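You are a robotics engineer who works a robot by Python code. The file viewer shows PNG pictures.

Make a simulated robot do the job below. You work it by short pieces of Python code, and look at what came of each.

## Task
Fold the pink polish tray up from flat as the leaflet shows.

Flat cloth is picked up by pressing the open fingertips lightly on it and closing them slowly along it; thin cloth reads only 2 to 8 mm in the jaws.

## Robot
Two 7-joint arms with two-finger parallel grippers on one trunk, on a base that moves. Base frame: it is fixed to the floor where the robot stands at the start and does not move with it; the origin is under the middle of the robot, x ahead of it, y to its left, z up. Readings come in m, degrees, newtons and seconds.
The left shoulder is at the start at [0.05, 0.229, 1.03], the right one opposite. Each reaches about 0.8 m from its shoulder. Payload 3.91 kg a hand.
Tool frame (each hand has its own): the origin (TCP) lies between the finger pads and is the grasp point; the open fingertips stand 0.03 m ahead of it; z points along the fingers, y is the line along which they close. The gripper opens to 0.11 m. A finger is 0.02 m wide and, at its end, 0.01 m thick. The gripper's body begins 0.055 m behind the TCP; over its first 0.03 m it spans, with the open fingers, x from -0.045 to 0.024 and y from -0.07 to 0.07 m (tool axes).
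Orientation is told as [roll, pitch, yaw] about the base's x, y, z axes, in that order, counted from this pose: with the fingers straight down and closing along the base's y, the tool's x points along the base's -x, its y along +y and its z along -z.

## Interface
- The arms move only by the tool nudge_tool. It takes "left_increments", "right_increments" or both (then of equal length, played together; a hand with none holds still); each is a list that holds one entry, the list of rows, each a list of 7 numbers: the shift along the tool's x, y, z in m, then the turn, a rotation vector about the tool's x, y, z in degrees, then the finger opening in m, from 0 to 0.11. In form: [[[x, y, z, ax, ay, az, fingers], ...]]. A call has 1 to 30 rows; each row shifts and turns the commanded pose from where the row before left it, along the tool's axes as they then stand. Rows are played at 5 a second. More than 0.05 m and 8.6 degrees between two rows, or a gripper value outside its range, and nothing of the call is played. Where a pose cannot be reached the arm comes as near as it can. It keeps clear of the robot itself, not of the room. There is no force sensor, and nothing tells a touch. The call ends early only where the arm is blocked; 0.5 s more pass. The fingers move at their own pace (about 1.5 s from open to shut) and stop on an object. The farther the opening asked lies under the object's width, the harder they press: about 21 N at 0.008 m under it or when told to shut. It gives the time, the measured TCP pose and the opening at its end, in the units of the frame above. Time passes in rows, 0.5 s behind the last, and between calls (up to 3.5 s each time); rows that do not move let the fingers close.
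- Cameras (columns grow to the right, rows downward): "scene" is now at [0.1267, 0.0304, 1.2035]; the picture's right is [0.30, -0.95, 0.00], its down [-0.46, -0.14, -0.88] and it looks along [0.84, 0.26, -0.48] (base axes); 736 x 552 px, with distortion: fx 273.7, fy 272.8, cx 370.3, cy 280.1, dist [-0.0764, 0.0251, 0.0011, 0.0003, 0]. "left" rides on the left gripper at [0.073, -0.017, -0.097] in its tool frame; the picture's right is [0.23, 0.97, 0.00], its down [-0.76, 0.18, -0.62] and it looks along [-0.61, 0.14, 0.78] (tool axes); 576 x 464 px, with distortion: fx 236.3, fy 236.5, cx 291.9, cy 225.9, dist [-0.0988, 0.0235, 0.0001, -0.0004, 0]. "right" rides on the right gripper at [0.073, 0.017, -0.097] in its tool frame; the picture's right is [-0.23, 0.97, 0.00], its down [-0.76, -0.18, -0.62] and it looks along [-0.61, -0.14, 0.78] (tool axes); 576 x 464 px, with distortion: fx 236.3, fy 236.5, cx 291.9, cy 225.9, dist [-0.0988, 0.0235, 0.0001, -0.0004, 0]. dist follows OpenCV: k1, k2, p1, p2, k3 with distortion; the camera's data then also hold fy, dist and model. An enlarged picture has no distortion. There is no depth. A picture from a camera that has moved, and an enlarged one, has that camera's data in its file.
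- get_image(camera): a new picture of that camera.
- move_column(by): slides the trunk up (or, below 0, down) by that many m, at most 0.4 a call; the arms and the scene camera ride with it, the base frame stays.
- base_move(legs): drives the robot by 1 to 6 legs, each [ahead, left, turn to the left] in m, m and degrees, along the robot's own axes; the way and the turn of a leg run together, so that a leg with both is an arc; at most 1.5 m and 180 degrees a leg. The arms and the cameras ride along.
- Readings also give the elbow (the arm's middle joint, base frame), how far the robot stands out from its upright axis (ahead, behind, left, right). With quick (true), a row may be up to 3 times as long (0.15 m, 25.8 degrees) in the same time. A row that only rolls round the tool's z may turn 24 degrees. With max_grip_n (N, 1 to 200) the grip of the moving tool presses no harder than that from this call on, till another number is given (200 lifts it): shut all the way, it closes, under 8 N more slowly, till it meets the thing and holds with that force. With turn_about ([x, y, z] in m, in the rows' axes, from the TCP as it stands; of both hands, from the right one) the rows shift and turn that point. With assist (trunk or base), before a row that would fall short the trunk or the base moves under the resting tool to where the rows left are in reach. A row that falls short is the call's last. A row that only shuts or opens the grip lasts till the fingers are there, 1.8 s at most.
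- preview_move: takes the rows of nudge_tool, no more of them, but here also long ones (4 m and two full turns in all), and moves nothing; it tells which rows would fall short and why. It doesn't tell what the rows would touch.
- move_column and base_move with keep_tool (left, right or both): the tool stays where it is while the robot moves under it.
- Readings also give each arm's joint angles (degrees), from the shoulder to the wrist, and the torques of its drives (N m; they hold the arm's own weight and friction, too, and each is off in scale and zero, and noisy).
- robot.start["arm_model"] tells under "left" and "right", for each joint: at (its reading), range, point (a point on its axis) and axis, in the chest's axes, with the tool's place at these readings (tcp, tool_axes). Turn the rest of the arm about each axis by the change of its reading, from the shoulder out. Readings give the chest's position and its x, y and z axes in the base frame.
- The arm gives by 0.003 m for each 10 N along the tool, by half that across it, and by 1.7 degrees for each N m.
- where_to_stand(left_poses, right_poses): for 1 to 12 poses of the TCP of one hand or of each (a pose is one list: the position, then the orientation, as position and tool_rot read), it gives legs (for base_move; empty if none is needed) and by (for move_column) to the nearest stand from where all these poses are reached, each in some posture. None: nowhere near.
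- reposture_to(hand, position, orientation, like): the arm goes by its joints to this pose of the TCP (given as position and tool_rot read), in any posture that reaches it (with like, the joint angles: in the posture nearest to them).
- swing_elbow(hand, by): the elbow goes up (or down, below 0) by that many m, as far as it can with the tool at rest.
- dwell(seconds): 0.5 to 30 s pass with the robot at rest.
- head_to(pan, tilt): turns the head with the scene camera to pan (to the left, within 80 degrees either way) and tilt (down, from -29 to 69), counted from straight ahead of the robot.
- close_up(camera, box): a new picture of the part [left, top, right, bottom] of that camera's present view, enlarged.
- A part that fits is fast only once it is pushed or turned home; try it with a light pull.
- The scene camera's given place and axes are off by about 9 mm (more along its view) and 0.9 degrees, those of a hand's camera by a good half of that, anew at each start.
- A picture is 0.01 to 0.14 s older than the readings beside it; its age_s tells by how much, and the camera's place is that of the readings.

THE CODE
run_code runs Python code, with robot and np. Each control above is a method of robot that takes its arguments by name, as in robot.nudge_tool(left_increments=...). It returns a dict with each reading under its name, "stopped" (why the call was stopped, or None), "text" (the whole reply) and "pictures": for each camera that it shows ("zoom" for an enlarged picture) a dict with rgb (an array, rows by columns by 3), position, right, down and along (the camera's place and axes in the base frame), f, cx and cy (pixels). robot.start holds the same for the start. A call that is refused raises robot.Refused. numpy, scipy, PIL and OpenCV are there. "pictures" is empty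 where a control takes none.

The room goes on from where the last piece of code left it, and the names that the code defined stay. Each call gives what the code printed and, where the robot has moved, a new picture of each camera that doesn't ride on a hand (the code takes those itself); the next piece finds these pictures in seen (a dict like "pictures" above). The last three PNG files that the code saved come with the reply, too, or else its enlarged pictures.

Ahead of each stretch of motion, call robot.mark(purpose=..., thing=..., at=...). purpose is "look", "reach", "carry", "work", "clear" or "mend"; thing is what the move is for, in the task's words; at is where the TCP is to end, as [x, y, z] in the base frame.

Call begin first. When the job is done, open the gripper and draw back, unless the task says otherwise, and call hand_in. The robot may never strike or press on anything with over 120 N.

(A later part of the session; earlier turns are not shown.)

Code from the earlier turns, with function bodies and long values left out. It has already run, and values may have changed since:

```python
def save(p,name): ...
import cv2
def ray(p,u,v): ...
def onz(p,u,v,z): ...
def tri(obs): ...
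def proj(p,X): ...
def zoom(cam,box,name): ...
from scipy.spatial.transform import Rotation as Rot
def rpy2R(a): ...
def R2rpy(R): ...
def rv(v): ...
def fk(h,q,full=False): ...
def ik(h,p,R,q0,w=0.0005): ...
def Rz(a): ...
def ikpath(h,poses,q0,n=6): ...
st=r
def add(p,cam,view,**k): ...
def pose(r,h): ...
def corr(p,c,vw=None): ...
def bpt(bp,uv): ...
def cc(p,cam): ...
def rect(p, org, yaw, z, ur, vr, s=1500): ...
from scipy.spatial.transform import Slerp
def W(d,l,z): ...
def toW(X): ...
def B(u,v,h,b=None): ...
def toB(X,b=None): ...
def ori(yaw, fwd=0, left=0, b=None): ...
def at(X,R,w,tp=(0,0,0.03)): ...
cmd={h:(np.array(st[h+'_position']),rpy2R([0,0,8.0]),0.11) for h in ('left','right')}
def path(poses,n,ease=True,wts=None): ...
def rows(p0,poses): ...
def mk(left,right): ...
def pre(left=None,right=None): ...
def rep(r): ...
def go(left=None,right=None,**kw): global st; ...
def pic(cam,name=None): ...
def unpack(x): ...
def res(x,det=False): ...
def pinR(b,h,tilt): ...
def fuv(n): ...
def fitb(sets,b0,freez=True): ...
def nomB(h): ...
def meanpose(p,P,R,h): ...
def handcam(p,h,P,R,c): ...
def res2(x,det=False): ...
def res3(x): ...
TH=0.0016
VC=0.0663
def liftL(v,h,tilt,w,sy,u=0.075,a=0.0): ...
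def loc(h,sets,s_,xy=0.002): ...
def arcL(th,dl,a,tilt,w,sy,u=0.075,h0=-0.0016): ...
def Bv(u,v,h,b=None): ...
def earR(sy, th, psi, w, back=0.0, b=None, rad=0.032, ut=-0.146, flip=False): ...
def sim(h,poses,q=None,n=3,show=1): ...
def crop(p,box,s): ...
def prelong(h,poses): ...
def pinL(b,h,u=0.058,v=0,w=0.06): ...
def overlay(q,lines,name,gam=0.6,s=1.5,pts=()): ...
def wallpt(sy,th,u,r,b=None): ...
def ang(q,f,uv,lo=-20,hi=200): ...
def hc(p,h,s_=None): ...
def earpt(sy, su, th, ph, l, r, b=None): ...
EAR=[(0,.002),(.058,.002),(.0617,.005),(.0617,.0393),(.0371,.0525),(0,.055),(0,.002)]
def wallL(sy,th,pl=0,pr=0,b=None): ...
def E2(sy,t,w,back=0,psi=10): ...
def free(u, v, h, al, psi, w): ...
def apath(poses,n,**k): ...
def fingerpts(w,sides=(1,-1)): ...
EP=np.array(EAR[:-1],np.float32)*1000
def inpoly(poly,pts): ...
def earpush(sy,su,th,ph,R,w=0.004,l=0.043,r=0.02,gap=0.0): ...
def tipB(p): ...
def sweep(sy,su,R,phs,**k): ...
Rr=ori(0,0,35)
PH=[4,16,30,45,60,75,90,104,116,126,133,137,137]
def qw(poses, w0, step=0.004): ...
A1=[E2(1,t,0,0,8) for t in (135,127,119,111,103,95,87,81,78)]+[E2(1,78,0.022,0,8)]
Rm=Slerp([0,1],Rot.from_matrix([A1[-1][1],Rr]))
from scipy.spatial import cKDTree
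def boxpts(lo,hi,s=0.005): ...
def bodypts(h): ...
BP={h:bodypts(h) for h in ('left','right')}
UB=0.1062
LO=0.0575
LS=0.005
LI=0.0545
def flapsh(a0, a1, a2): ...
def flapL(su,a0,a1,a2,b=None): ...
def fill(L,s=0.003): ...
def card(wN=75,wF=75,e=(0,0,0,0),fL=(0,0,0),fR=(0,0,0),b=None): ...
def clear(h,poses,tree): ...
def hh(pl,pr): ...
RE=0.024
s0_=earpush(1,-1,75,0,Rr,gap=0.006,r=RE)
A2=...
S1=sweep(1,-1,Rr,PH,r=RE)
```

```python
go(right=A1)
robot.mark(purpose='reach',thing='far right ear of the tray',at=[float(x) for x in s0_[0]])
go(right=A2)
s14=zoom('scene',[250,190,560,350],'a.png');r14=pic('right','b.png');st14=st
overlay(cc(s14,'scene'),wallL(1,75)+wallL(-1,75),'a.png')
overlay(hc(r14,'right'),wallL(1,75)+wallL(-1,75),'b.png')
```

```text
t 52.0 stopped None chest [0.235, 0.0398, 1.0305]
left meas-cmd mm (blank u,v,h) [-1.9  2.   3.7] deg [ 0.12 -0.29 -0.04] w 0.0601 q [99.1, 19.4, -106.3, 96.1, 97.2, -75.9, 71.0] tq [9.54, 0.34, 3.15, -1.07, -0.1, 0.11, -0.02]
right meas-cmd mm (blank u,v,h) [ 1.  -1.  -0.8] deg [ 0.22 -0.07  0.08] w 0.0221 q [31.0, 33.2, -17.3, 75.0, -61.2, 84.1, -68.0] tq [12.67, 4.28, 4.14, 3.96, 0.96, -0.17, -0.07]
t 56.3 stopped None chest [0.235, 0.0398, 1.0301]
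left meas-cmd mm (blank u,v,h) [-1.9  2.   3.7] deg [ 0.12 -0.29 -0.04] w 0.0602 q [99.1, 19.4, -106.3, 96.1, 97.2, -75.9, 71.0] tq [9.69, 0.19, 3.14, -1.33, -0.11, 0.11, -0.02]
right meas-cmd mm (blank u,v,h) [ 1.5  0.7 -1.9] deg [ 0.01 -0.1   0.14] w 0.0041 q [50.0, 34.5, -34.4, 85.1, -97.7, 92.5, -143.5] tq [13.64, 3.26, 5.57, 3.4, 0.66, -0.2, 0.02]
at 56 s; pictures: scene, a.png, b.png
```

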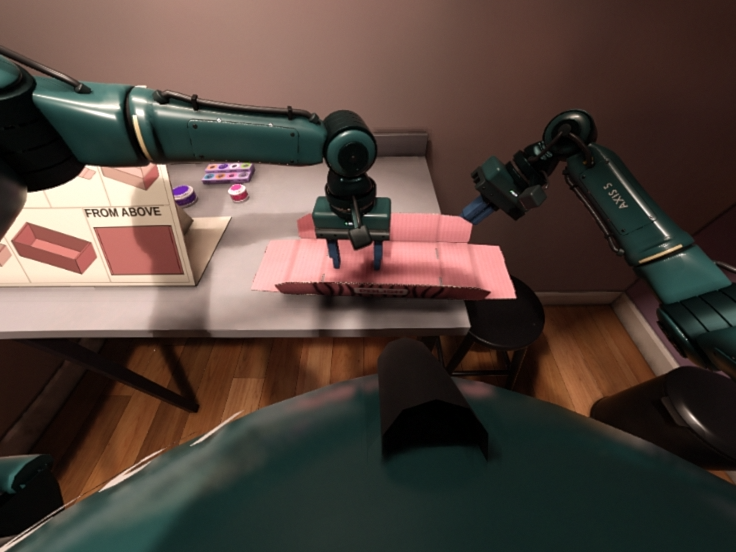

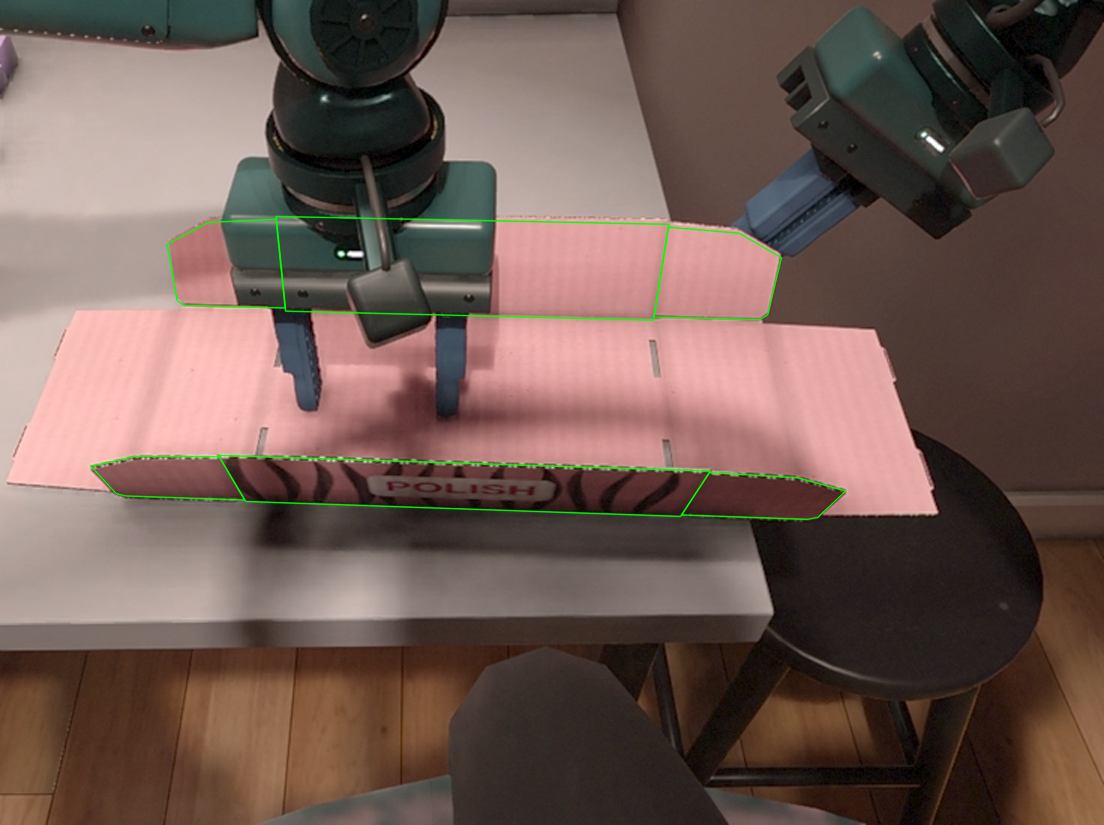

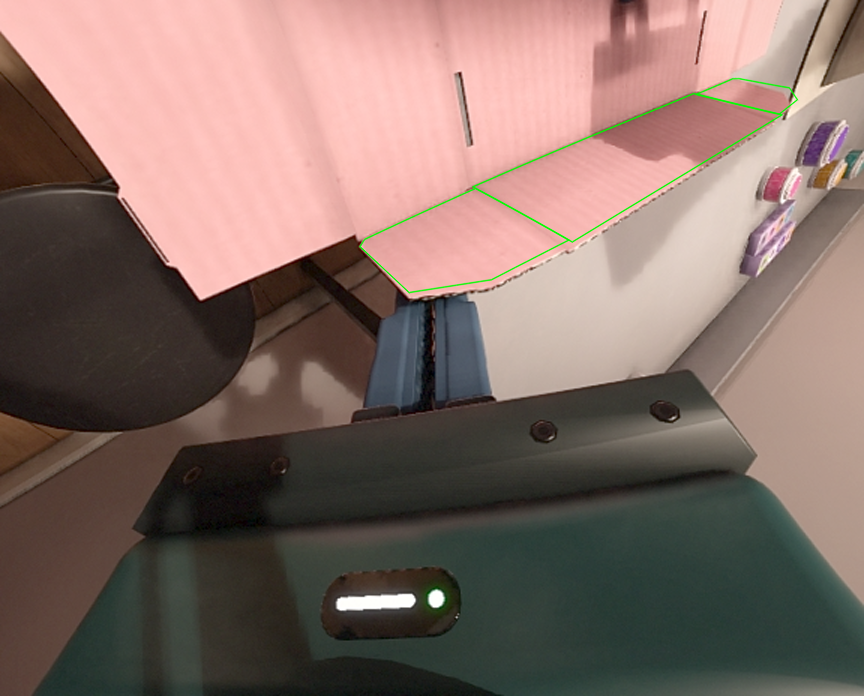

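```python
def sweep(sy,su,R,phs,th0=75,**k):
    return [earpush(sy,su,th0+np.interp(ph,[0,30,60,90,138],[0,3,3,0,-5]),ph,R(ph) if callable(R) else R,**k) for ph in phs]
S1=sweep(1,-1,Rr,[4,16,30,45,60,75,90,104,116,126,132,135,135],72,r=RE)
robot.mark(purpose='work',thing='far right ear of the tray',at=[float(x) for x in S1[-1][0]])
go(right=S1)
s15=zoom('scene',[370,180,530,310],'a.png');r15=pic('right','b.png');st15=st
overlay(cc(s15,'scene'),wallL(1,67,0,135),'a.png')
overlay(hc(r15,'right'),wallL(1,67,0,135),'b.png')
```

```text
t 59.1 stopped None chest [0.2349, 0.0398, 1.0304]
left meas-cmd mm (blank u,v,h) [-2.   2.   3.7] deg [ 0.12 -0.29 -0.04] w 0.0601 q [99.1, 19.3, -106.3, 96.1, 97.2, -75.9, 71.0] tq [9.56, 0.32, 3.48, -0.99, -0.09, 0.07, -0.02]
right meas-cmd mm (blank u,v,h) [ 2.4 -1.  -1.1] deg [ 0.22 -0.18 -0.06] w 0.0041 q [47.8, 32.2, -36.3, 100.7, -100.1, 92.0, -127.7] tq [12.41, 1.57, 5.22, 2.55, 0.38, -0.45, -0.09]
at 59 s; pictures: scene, a.png, b.png
```

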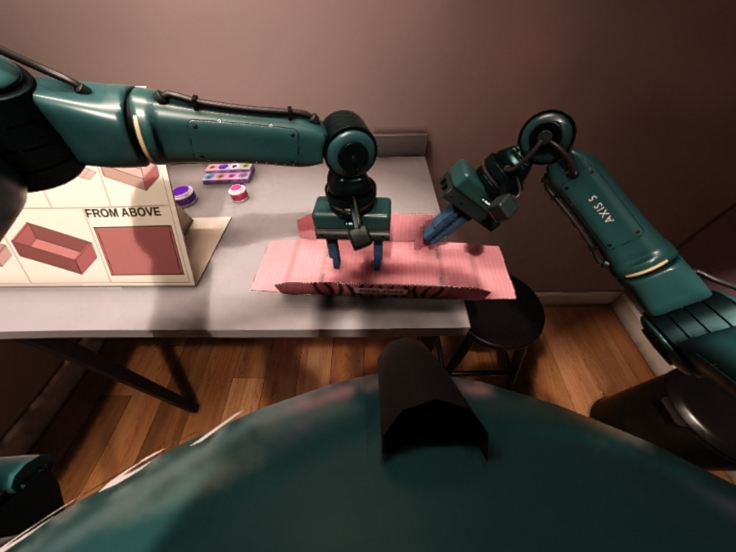

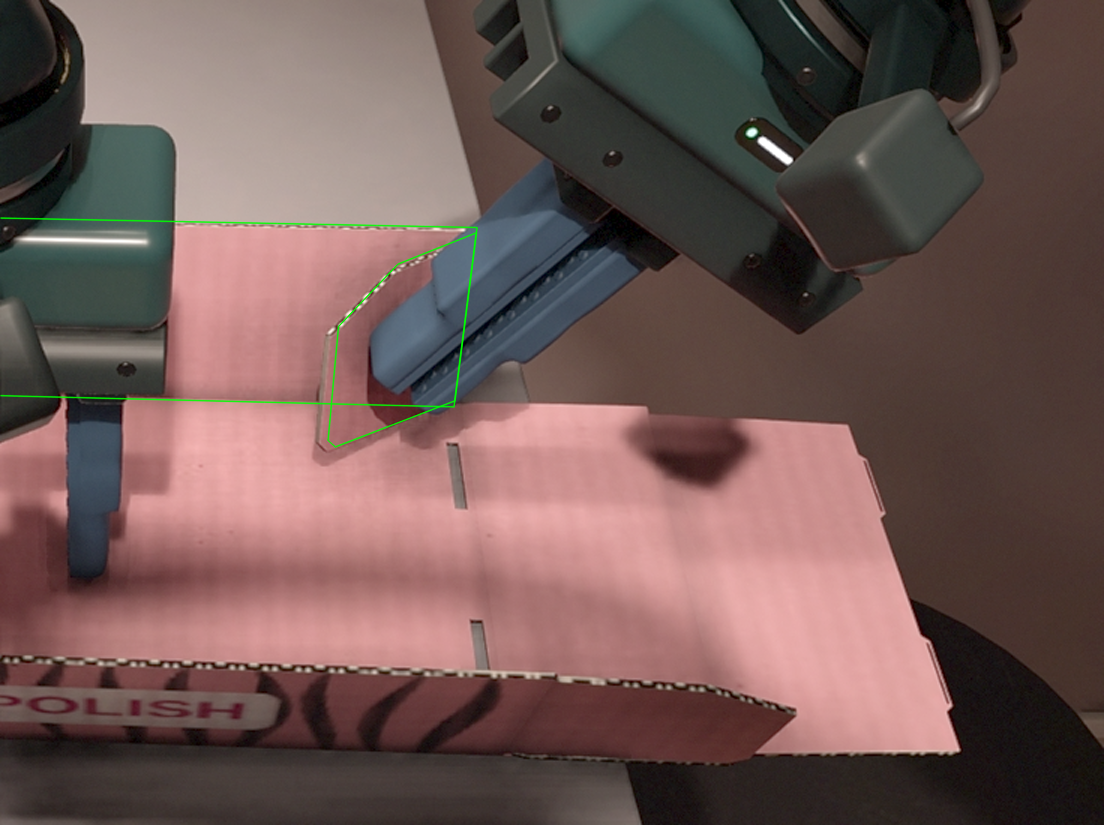

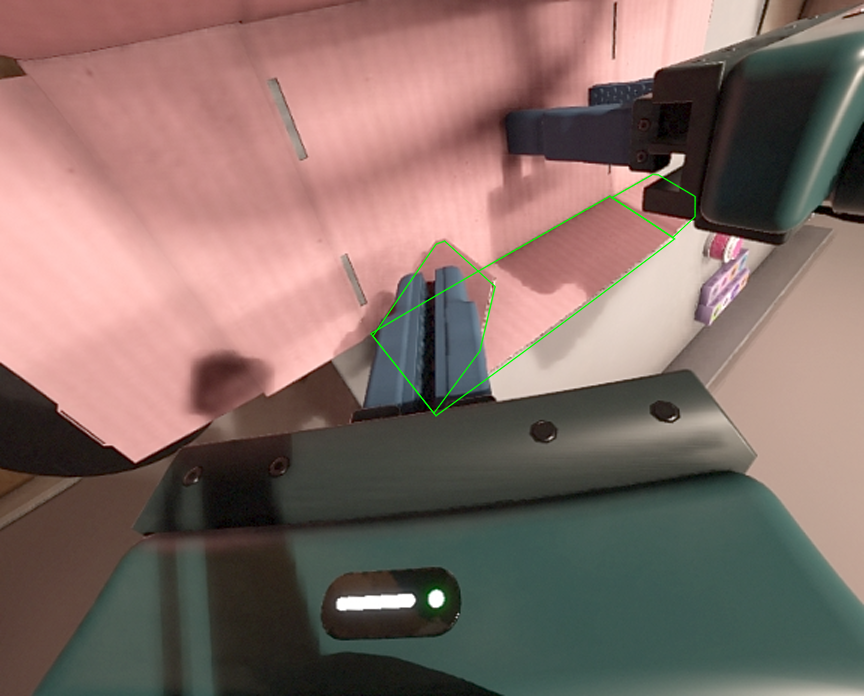

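```python
back=sweep(1,-1,Rr,[122,100,78],72,r=RE)
s0n=earpush(-1,-1,75,0,Rr,gap=0.005,r=RE)
T1=apath([back[-1],at(B(-0.165,0.0,0.032),Rr,0.004),at(B(-0.184,-0.055,0.028),Rr,0.004),at(B(-0.183,-0.09,0.025),Rr,0.004),at(B(-0.168,-0.103,0.022),Rr,0.004),s0n],10,ease=False)
print(clear('right',T1,card(75,72,(0,0,0,72))))
S2=sweep(-1,-1,Rr,[4,16,30,45,60,75,90,104,116,126,132,135,135],75,r=RE)
print(clear('right',S2,card(-10,72,(0,0,0,72))))
pre(right=back+T1+S2)
```

```text
[(10, 69), (24, 74), (26, 79), (25, 83), (24, 86), (13, 86), (9, 85), (11, 82), (15, 71), (6, 56)]
[(15, 58), (16, 62), (19, 64), (21, 64), (23, 64), (26, 64), (28, 66), (29, 64), (29, 59), (29, 55), (29, 53), (29, 52), (29, 52)]
every row is in reach
at 59 s; pictures: scene
```

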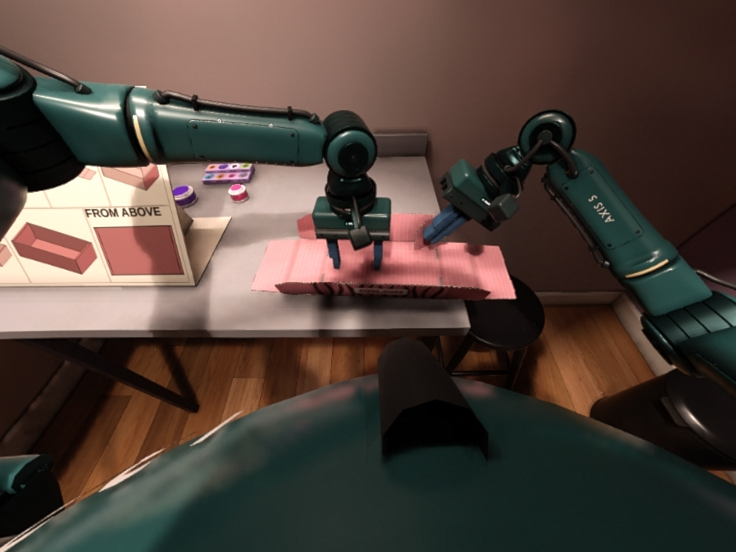

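```python
robot.mark(purpose='work',thing='near right ear of the tray',at=[float(x) for x in S2[-1][0]])
go(right=back+T1+S2)
s16=zoom('scene',[370,180,530,310],'a.png');r16=pic('right','b.png');st16=st
overlay(cc(s16,'scene'),wallL(1,72,0,72)+wallL(-1,70,0,135),'a.png')
overlay(hc(r16,'right'),wallL(1,72,0,72)+wallL(-1,70,0,135),'b.png')
```

```text
t 64.4 stopped None chest [0.2349, 0.0398, 1.0301]
left meas-cmd mm (blank u,v,h) [-2.   2.1  3.7] deg [ 0.12 -0.29 -0.04] w 0.0601 q [100.0, 19.1, -107.4, 96.1, 98.0, -75.0, 70.9] tq [9.33, 0.21, 3.19, -0.91, -0.04, 0.12, -0.04]
right meas-cmd mm (blank u,v,h) [1.  0.4 0.6] deg [ 0.12 -0.19  0.04] w 0.0041 q [40.0, 38.3, -34.7, 119.0, -99.7, 90.5, -117.8] tq [10.02, 3.11, 5.03, 2.14, 0.4, -0.48, 0.0]
at 65 s; pictures: scene, a.png, b.png
```

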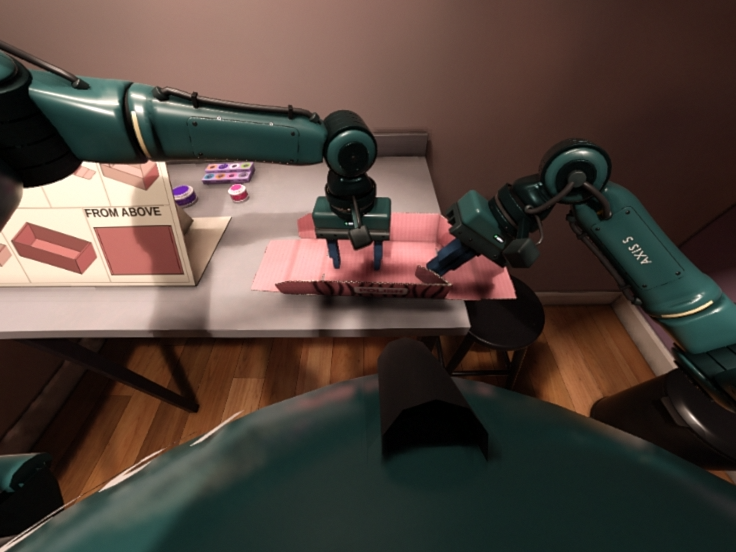

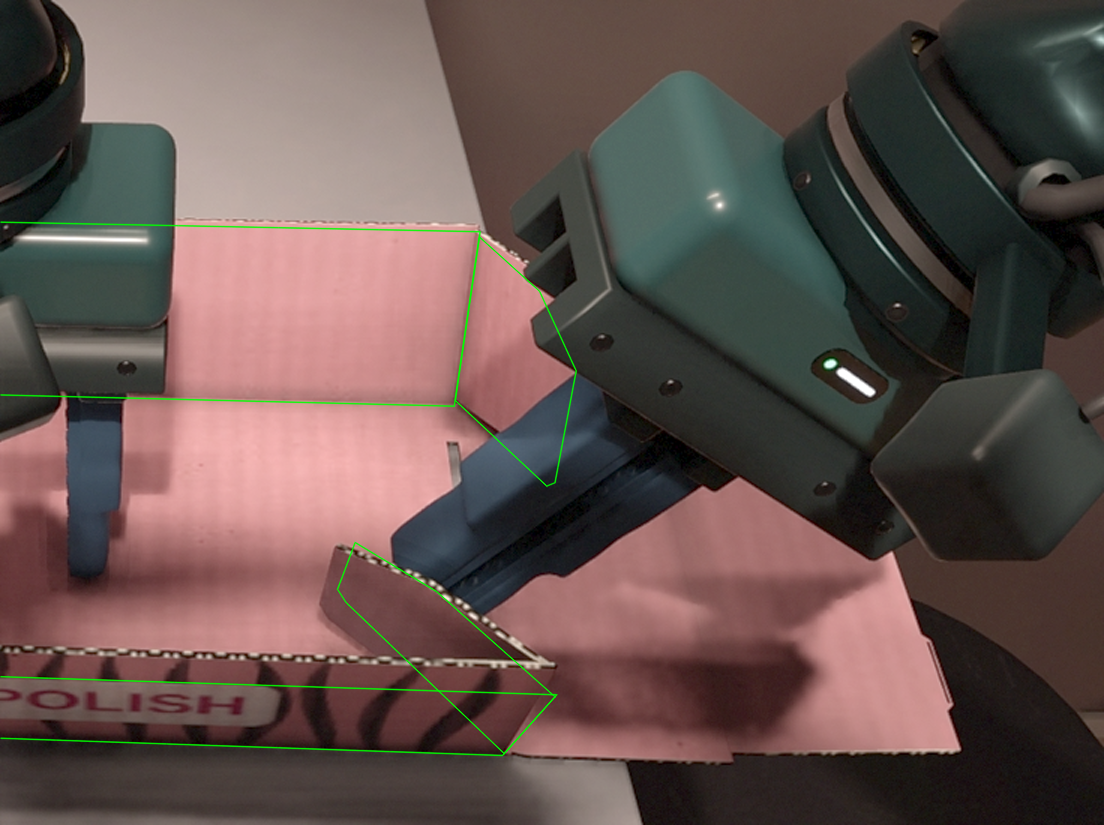

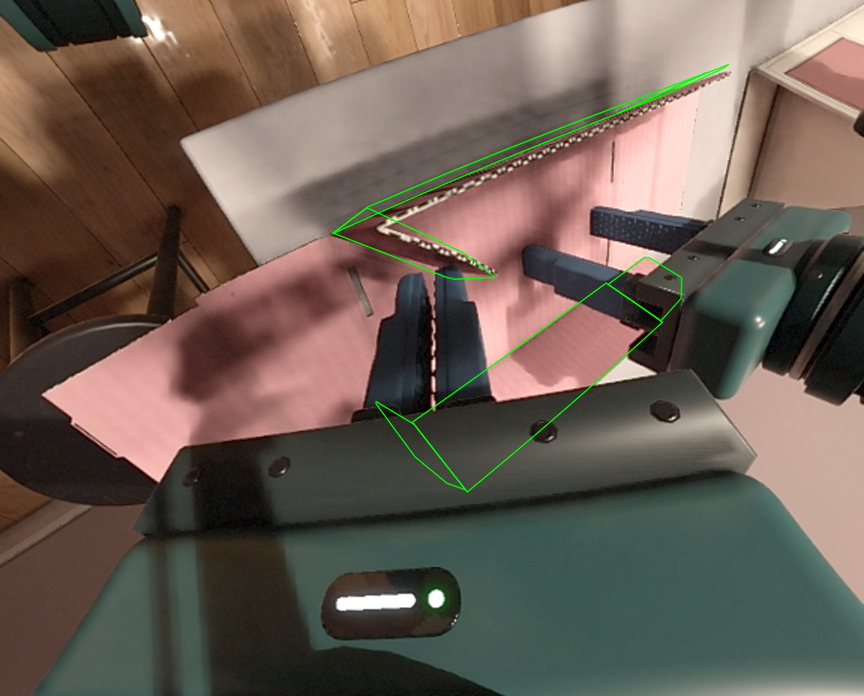

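```python
LEAF=cKDTree(np.r_[fill([W(0.092,0.465,0.78),W(0.225,0.452,1.05),W(0.225,0.9,1.05),W(0.092,0.9,0.78)],0.01),fill([W(0.092,0.465,0.782),W(0.284,0.46,0.782),W(0.284,0.9,0.782),W(0.092,0.9,0.782)],0.01)])
def leafclear(poses,h='left'):
    q=np.array(st[h+'_joint angles']);out=[];ch=np.array(st['chest position'])
    for p in poses:
        q,e,ea=ik(h,Rz(8).T@(p[0]-ch),Rz(8).T@p[1],q);_,_,P,_=fk(h,q,True);P=P@Rz(8).T+ch
        fa=np.linspace(P[3],P[5],15)
        out.append((round((LEAF.query(fa)[0]-np.linspace(.07,.05,15)).min()*1000),round(LEAF.query(p[0]+BP[h]@p[1].T)[0].min()*1000)))
    return out
def pinR2(h,u=-0.042,w=0.068): return at(B(u,0,h),ori(0,0,0),w)
cmd['right']=(cmd['right'][0]+Bv(0.001,0,-0.0005),cmd['right'][1],cmd['right'][2])
backn=sweep(-1,-1,Rr,[122,100,78],76,r=RE)
Pr_=backn+qw(apath([backn[-1],at(B(-0.142,-0.028,0.06),ori(0,0,30),0.004),at(B(-0.115,-0.012,0.088),ori(0,0,22),0.004),at(B(-0.07,-0.002,0.078),ori(0,0,10),0.024),at(B(-0.045,0,0.045),ori(0,0,2),0.06),pinR2(0.004),pinR2(-0.004)],15,wts=[3,3.5,4,4,4,1.6]),0.004,0.008)
Rl=lambda ph: ori(0,0,-np.interp(ph,[0,90],[8,25]))
s0l=earpush(1,1,72,0,Rl(0),gap=0.005,r=RE)
Pl_=[cmd['left']]*3+qw(apath([cmd['left'],at(B(0.05,0.005,0.04),ori(0,0,0),0.06),at(B(0.085,0.05,0.076),ori(0,0,-3),0.03),at(B(0.135,0.10,0.072),ori(0,0,-7),0.004),(s0l[0]+Bv(0,.004,.015),s0l[1],.004),s0l],15,wts=[3.5,5,5,3.5,1.6]),0.06,0.008)
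print(len(Pr_),len(Pl_))
print(clear('right',Pr_,card(75,72,(0,70,0,65))));print(clear('left',Pl_,card(75,72,(0,70,0,65))))
print([hh(a,b) for a,b in zip(Pl_,Pr_)]);print([round(p[2],3) for p in Pr_],[round(p[2],3) for p in Pl_])
S3=sweep(1,1,Rl,[4,16,30,45,60,75,90,104,116,126,132,135,135],72,r=RE)
print(leafclear(Pl_[3:]+S3));print([hh(p,Pr_[-1]) for p in S3])
pre(Pl_,Pr_)
```

```text
18 18
[(1, 51), (1, 59), (0, 64), (1, 75), (6, 89), (16, 99), (24, 108), (30, 113), (32, 108), (35, 101), (40, 96), (41, 86), (40, 74), (32, 61), (17, 48), (6, 38), (1, 33), (0, 30)]
[(0, 50), (0, 50), (0, 50), (7, 57), (20, 67), (33, 77), (46, 87), (54, 98), (43, 105), (32, 107), (24, 107), (23, 108), (23, 107), (18, 101), (9, 83), (9, 67), (8, 58), (5, 51)]
[66, 82, 99, 105, 109, 110, 102, 90, 79, 64, 61, 71, 80, 84, 87, 88, 87, 85]
[0.004, 0.004, 0.004, 0.004, 0.004, 0.004, 0.004, 0.004, 0.004, 0.018, 0.027, 0.042, 0.057, 0.057, 0.057, 0.057, 0.068, 0.068] [0.06, 0.06, 0.06, 0.06, 0.06, 0.06, 0.06, 0.048, 0.039, 0.03, 0.022, 0.022, 0.022, 0.004, 0.004, 0.004, 0.004, 0.004]
[(110, 218), (113, 216), (116, 214), (118, 210), (117, 200), (113, 185), (104, 169), (91, 151), (75, 130), (63, 116), (55, 109), (47, 106), (41, 104), (39, 104), (38, 104), (39, 100), (36, 89), (37, 79), (39, 73), (42, 70), (45, 70), (48, 74), (53, 84), (57, 93), (58, 100), (59, 105), (59, 107), (59, 107)]
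[83, 84, 84, 83, 81, 76, 68, 58, 49, 42, 37, 35, 35]
every row is in reach
at 65 s; pictures: scene
```

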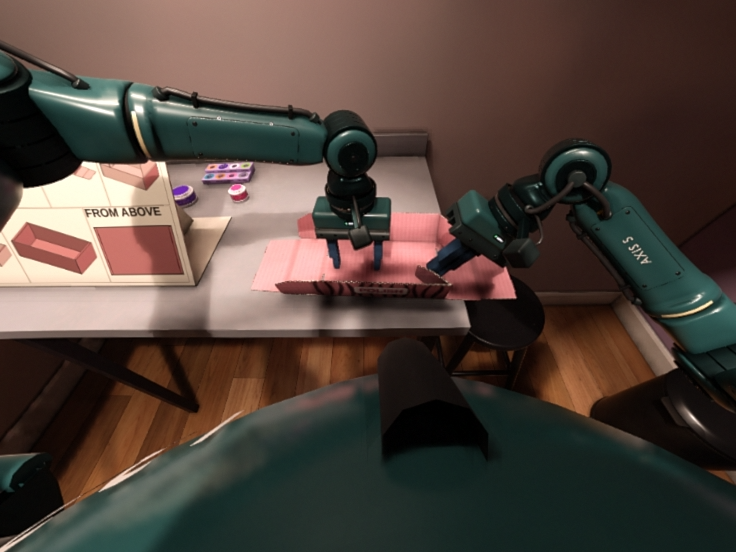

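```python
backn=sweep(-1,-1,Rr,[122,102,80,60],76,r=RE)
Pr_=backn+qw(apath([backn[-1],at(B(-0.150,-0.034,0.06),ori(0,0,30),0.004),at(B(-0.118,-0.014,0.088),ori(0,0,22),0.012),at(B(-0.07,-0.002,0.08),ori(0,0,10),0.044),at(B(-0.045,0,0.045),ori(0,0,2),0.068),pinR2(0.004),pinR2(-0.004)],15,wts=[3,3.5,4,4,4,1.6]),0.004,0.008)
Pl_=[cmd['left']]+Pl_
print(clear('right',Pr_,card(75,72,(0,65,0,65))),[round(p[2],3) for p in Pr_]);print([hh(a,b) for a,b in zip(Pl_,Pr_)])
robot.mark(purpose='reach',thing='far left ear of the tray (right hand pins the base)',at=[float(x) for x in s0l[0]])
go(Pl_,Pr_)
s17=zoom('scene',[250,190,560,350],'a.png');r17=pic('right','b.png');l17=pic('left','c.png');st17=st
L=wallL(1,72,0,65)+wallL(-1,75,0,65)
overlay(cc(s17,'scene'),L,'a.png');overlay(hc(r17,'right'),L,'b.png');overlay(hc(l17,'left'),L,'c.png')
```

```text
[(1, 49), (1, 57), (0, 64), (4, 63), (8, 76), (11, 90), (18, 102), (26, 110), (30, 113), (29, 108), (33, 102), (38, 99), (40, 88), (46, 75), (32, 62), (16, 49), (6, 40), (1, 35), (0, 32)] [0.004, 0.004, 0.004, 0.004, 0.004, 0.004, 0.004, 0.004, 0.004, 0.02, 0.034, 0.046, 0.056, 0.056, 0.068, 0.068, 0.068, 0.068, 0.068]
[66, 80, 97, 112, 116, 118, 118, 108, 94, 81, 65, 61, 71, 80, 84, 87, 88, 87, 85]
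t 68.8 stopped None chest [0.2358, 0.0394, 1.0282]
left meas-cmd mm (blank u,v,h) [-1.4  2.  -1.5] deg [ 0.11 -0.09  0.04] w 0.0031 q [96.3, 29.1, -103.2, 76.3, 103.7, -76.1, 41.5] tq [14.73, 0.88, 5.75, -1.1, 0.03, -0.04, -0.06]
right meas-cmd mm (blank u,v,h) [0.  0.5 4.5] deg [ 0.    0.   -0.06] w 0.0674 q [76.9, 22.4, -78.8, 98.3, -101.2, 97.7, -102.8] tq [9.71, 0.36, 3.51, 0.43, -0.07, -0.47, -0.05]
at 69 s; pictures: scene, a.png, b.png, c.png
```

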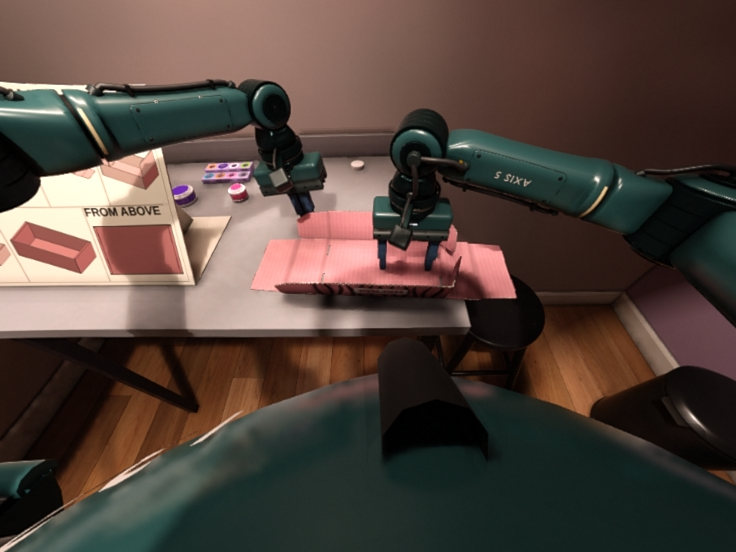

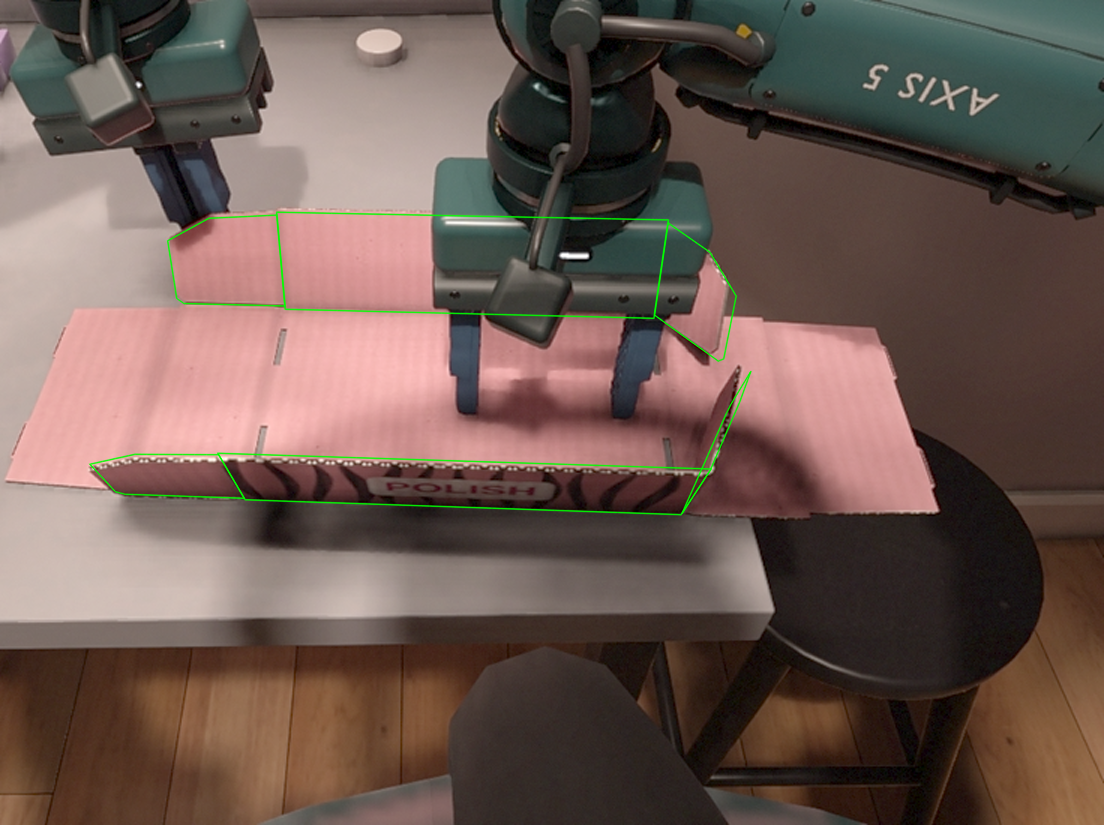

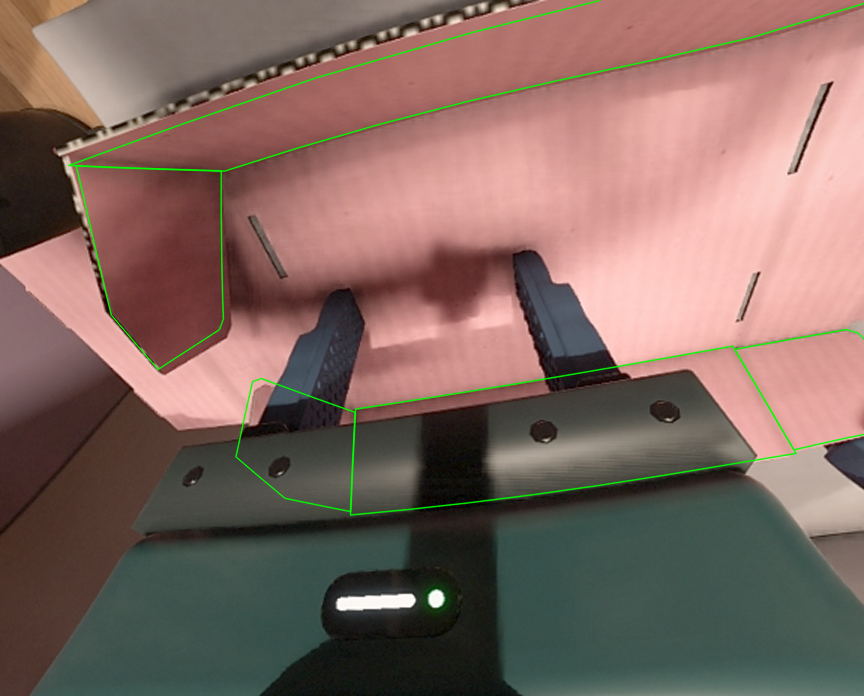

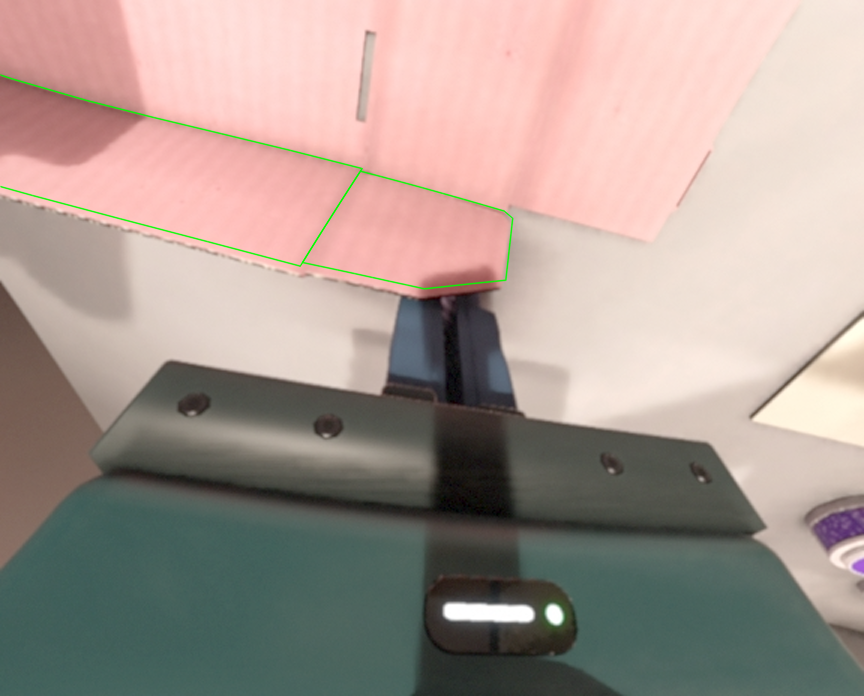

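```python
cmd['left']=(cmd['left'][0]+Bv(-0.001,0.001,-0.0004),cmd['left'][1],cmd['left'][2])
S3=sweep(1,1,Rl,[4,16,30,45,60,75,90,104,116,126,132,135,135,135],71,r=RE)
Rl2=ori(0,0,-25)
back=sweep(1,1,Rl2,[122,100,78],71,r=RE)
s0m=earpush(-1,1,72,0,Rl2,gap=0.005,r=RE)
T2=apath([back[-1],at(B(0.165,0.0,0.032),Rl2,0.004),at(B(0.186,-0.055,0.028),Rl2,0.004),at(B(0.186,-0.093,0.025),Rl2,0.004),at(B(0.170,-0.107,0.022),Rl2,0.004),s0m],10,ease=False)
S4=sweep(-1,1,Rl2,[4,16,30,45,60,75,90,104,116,126,131,133,133,133],73,r=RE)
print(clear('left',T2,card(72,70,(0,70,70,70))));print(leafclear(S3+back+T2+S4)[12:]);print([hh(p,cmd['right']) for p in S4[-4:]])
prelong('left',S3[::2]+back+T2[1::2]+S4[::2])
robot.mark(purpose='work',thing='far left ear of the tray',at=[float(x) for x in S3[-1][0]])
go(left=S3)
s18=zoom('scene',[250,190,410,310],'a.png');l18=pic('left','b.png');st18=st
overlay(cc(s18,'scene'),wallL(1,67,135,70),'a.png');overlay(hc(l18,'left'),wallL(1,67,135,70),'b.png')
```

```text
[(8, 72), (22, 78), (28, 82), (27, 87), (25, 87), (12, 85), (11, 84), (14, 80), (17, 69), (5, 56)]
[(59, 107), (59, 107), (58, 97), (51, 81), (40, 64), (38, 47), (38, 32), (41, 28), (47, 33), (57, 39), (71, 50), (88, 63), (103, 77), (114, 92), (113, 96), (107, 90), (99, 83), (91, 77), (86, 73), (83, 72), (83, 76), (86, 86), (90, 94), (93, 103), (97, 111), (99, 115), (100, 116), (100, 116), (100, 116)]
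[38, 37, 37, 37]
every row is in reach
t 71.7 stopped None chest [0.234, 0.0396, 1.0274]
left meas-cmd mm (blank u,v,h) [ 0.1  0.1 -0.7] deg [-0.03  0.3   0.34] w 0.003 q [94.3, 37.5, -97.6, 93.8, 109.5, -65.5, 48.6] tq [12.8, 0.76, 6.25, -0.63, 0.26, 0.24, -0.04]
right meas-cmd mm (blank u,v,h) [0.  0.5 4.5] deg [ 0.    0.   -0.06] w 0.0674 q [77.0, 22.4, -78.8, 98.3, -101.1, 97.7, -102.8] tq [10.01, 0.1, 3.51, 0.19, 0.04, -0.31, -0.03]
at 72 s; pictures: scene, a.png, b.png
```

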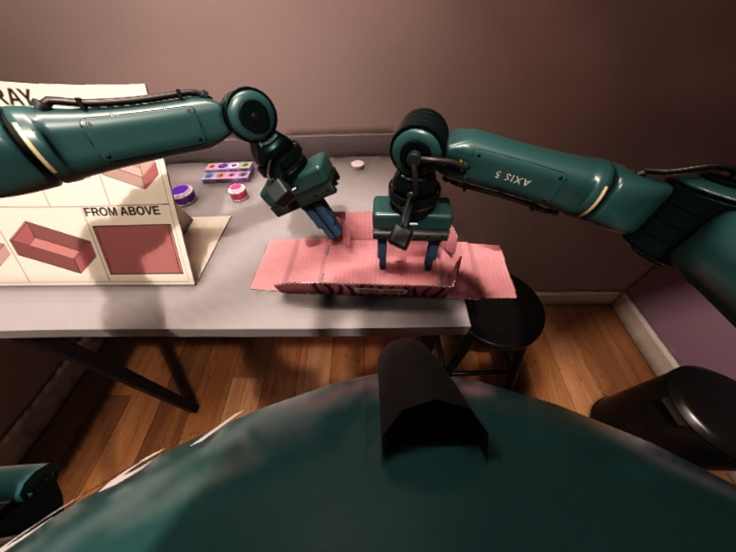

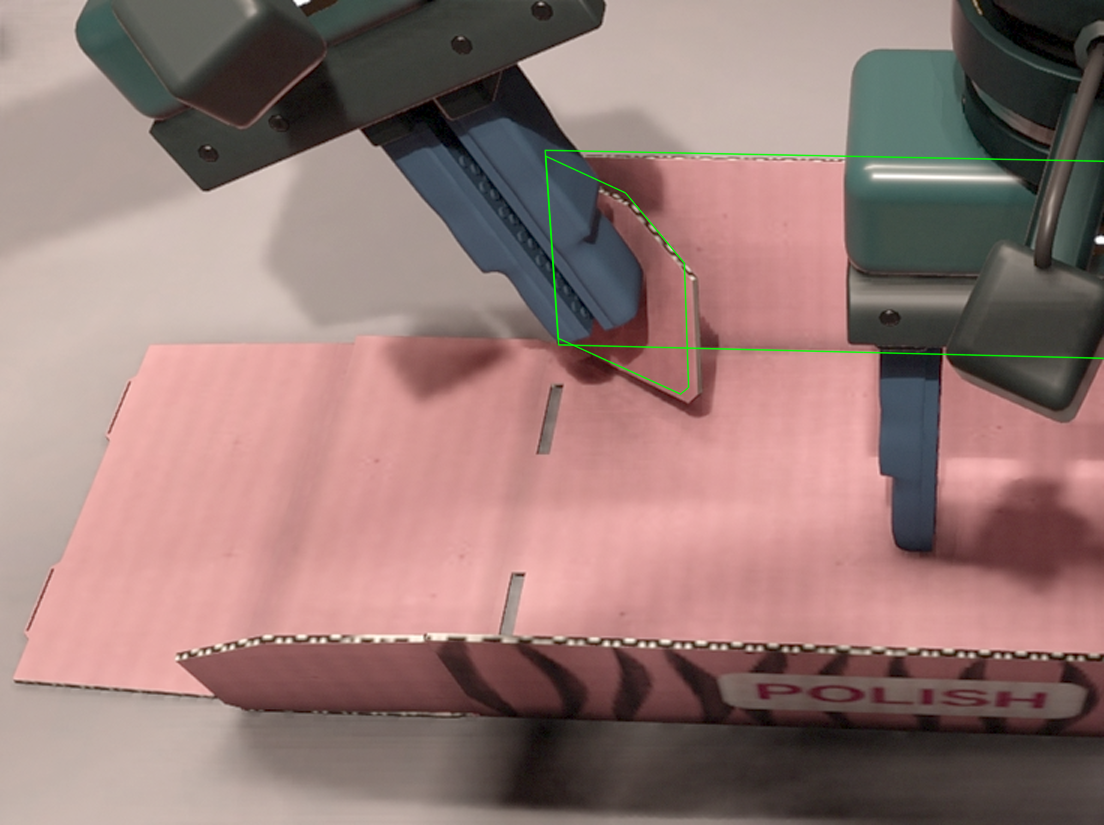

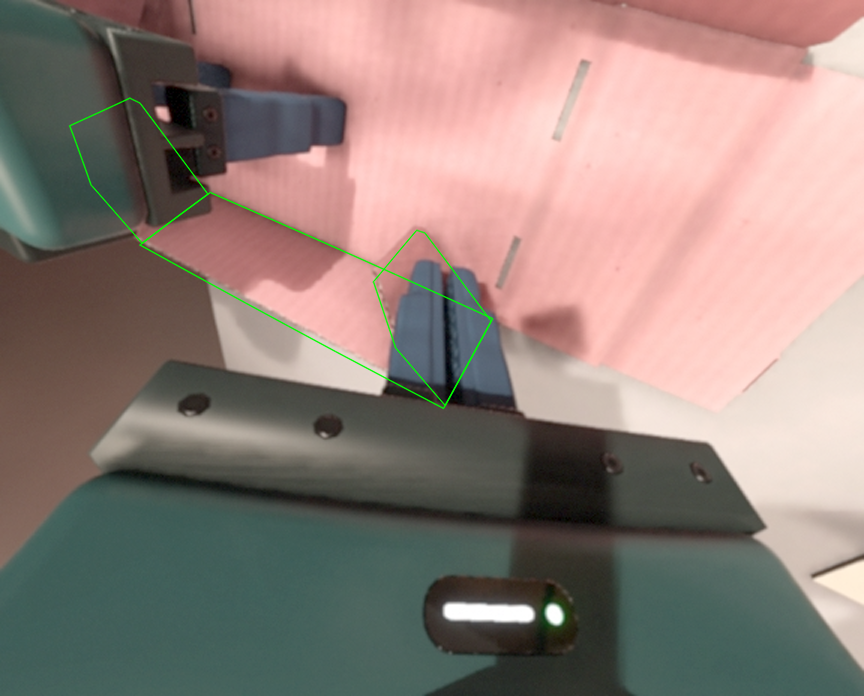

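```python
Rl3=lambda ph: ori(0,0,-np.interp(ph,[0,90],[16,25]))
back=sweep(1,1,lambda ph: ori(0,0,-np.interp(ph,[60,135],[18,25])),[122,100,78],71,r=RE)
Rt=Rl3(0)
s0m=earpush(-1,1,72,0,Rt,gap=0.005,r=RE)
T2=apath([back[-1],at(B(0.167,0.0,0.032),Rt,0.004),at(B(0.189,-0.055,0.028),Rt,0.004),at(B(0.189,-0.093,0.025),Rt,0.004),at(B(0.172,-0.108,0.022),Rt,0.004),s0m],10,ease=False)
S4=sweep(-1,1,Rl3,[4,16,30,45,60,75,90,104,116,126,131,133,133,133],73,r=RE)
print(clear('left',T2,card(72,70,(0,70,70,70))));print(leafclear(back+T2+S4))
robot.mark(purpose='work',thing='near left ear of the tray',at=[float(x) for x in S4[-1][0]])
go(left=back+T2+S4)
s19=zoom('scene',[250,190,410,310],'a.png');l19=pic('left','b.png');st19=st
L=wallL(1,70,70,70)+wallL(-1,74,135,70)
overlay(cc(s19,'scene'),L,'a.png');overlay(hc(l19,'left'),L,'b.png')
```

```text
[(8, 68), (23, 72), (29, 75), (28, 80), (25, 80), (13, 78), (13, 76), (16, 72), (18, 64), (5, 53)]
[(60, 101), (58, 92), (52, 81), (53, 68), (57, 59), (63, 57), (69, 51), (79, 54), (92, 62), (107, 73), (123, 88), (134, 104), (130, 112), (124, 106), (115, 98), (104, 89), (96, 84), (89, 81), (86, 81), (87, 86), (90, 94), (94, 103), (97, 111), (99, 115), (100, 116), (100, 116), (100, 116)]
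t 77.5 stopped None chest [0.234, 0.0396, 1.0276]
left meas-cmd mm (blank u,v,h) [ 0.9 -0.5 -0.7] deg [-0.1  -0.01 -0.06] w 0.0031 q [95.9, 46.2, -99.1, 113.4, 104.1, -61.9, 59.9] tq [10.64, 0.45, 5.78, -0.46, 0.21, 0.2, -0.02]
right meas-cmd mm (blank u,v,h) [0.1 0.5 4.5] deg [ 0.    0.   -0.06] w 0.0675 q [77.0, 22.3, -78.8, 98.3, -101.2, 97.7, -102.8] tq [10.4, -0.22, 3.4, 0.0, 0.02, -0.29, -0.04]
at 77 s; pictures: scene, a.png, b.png
```

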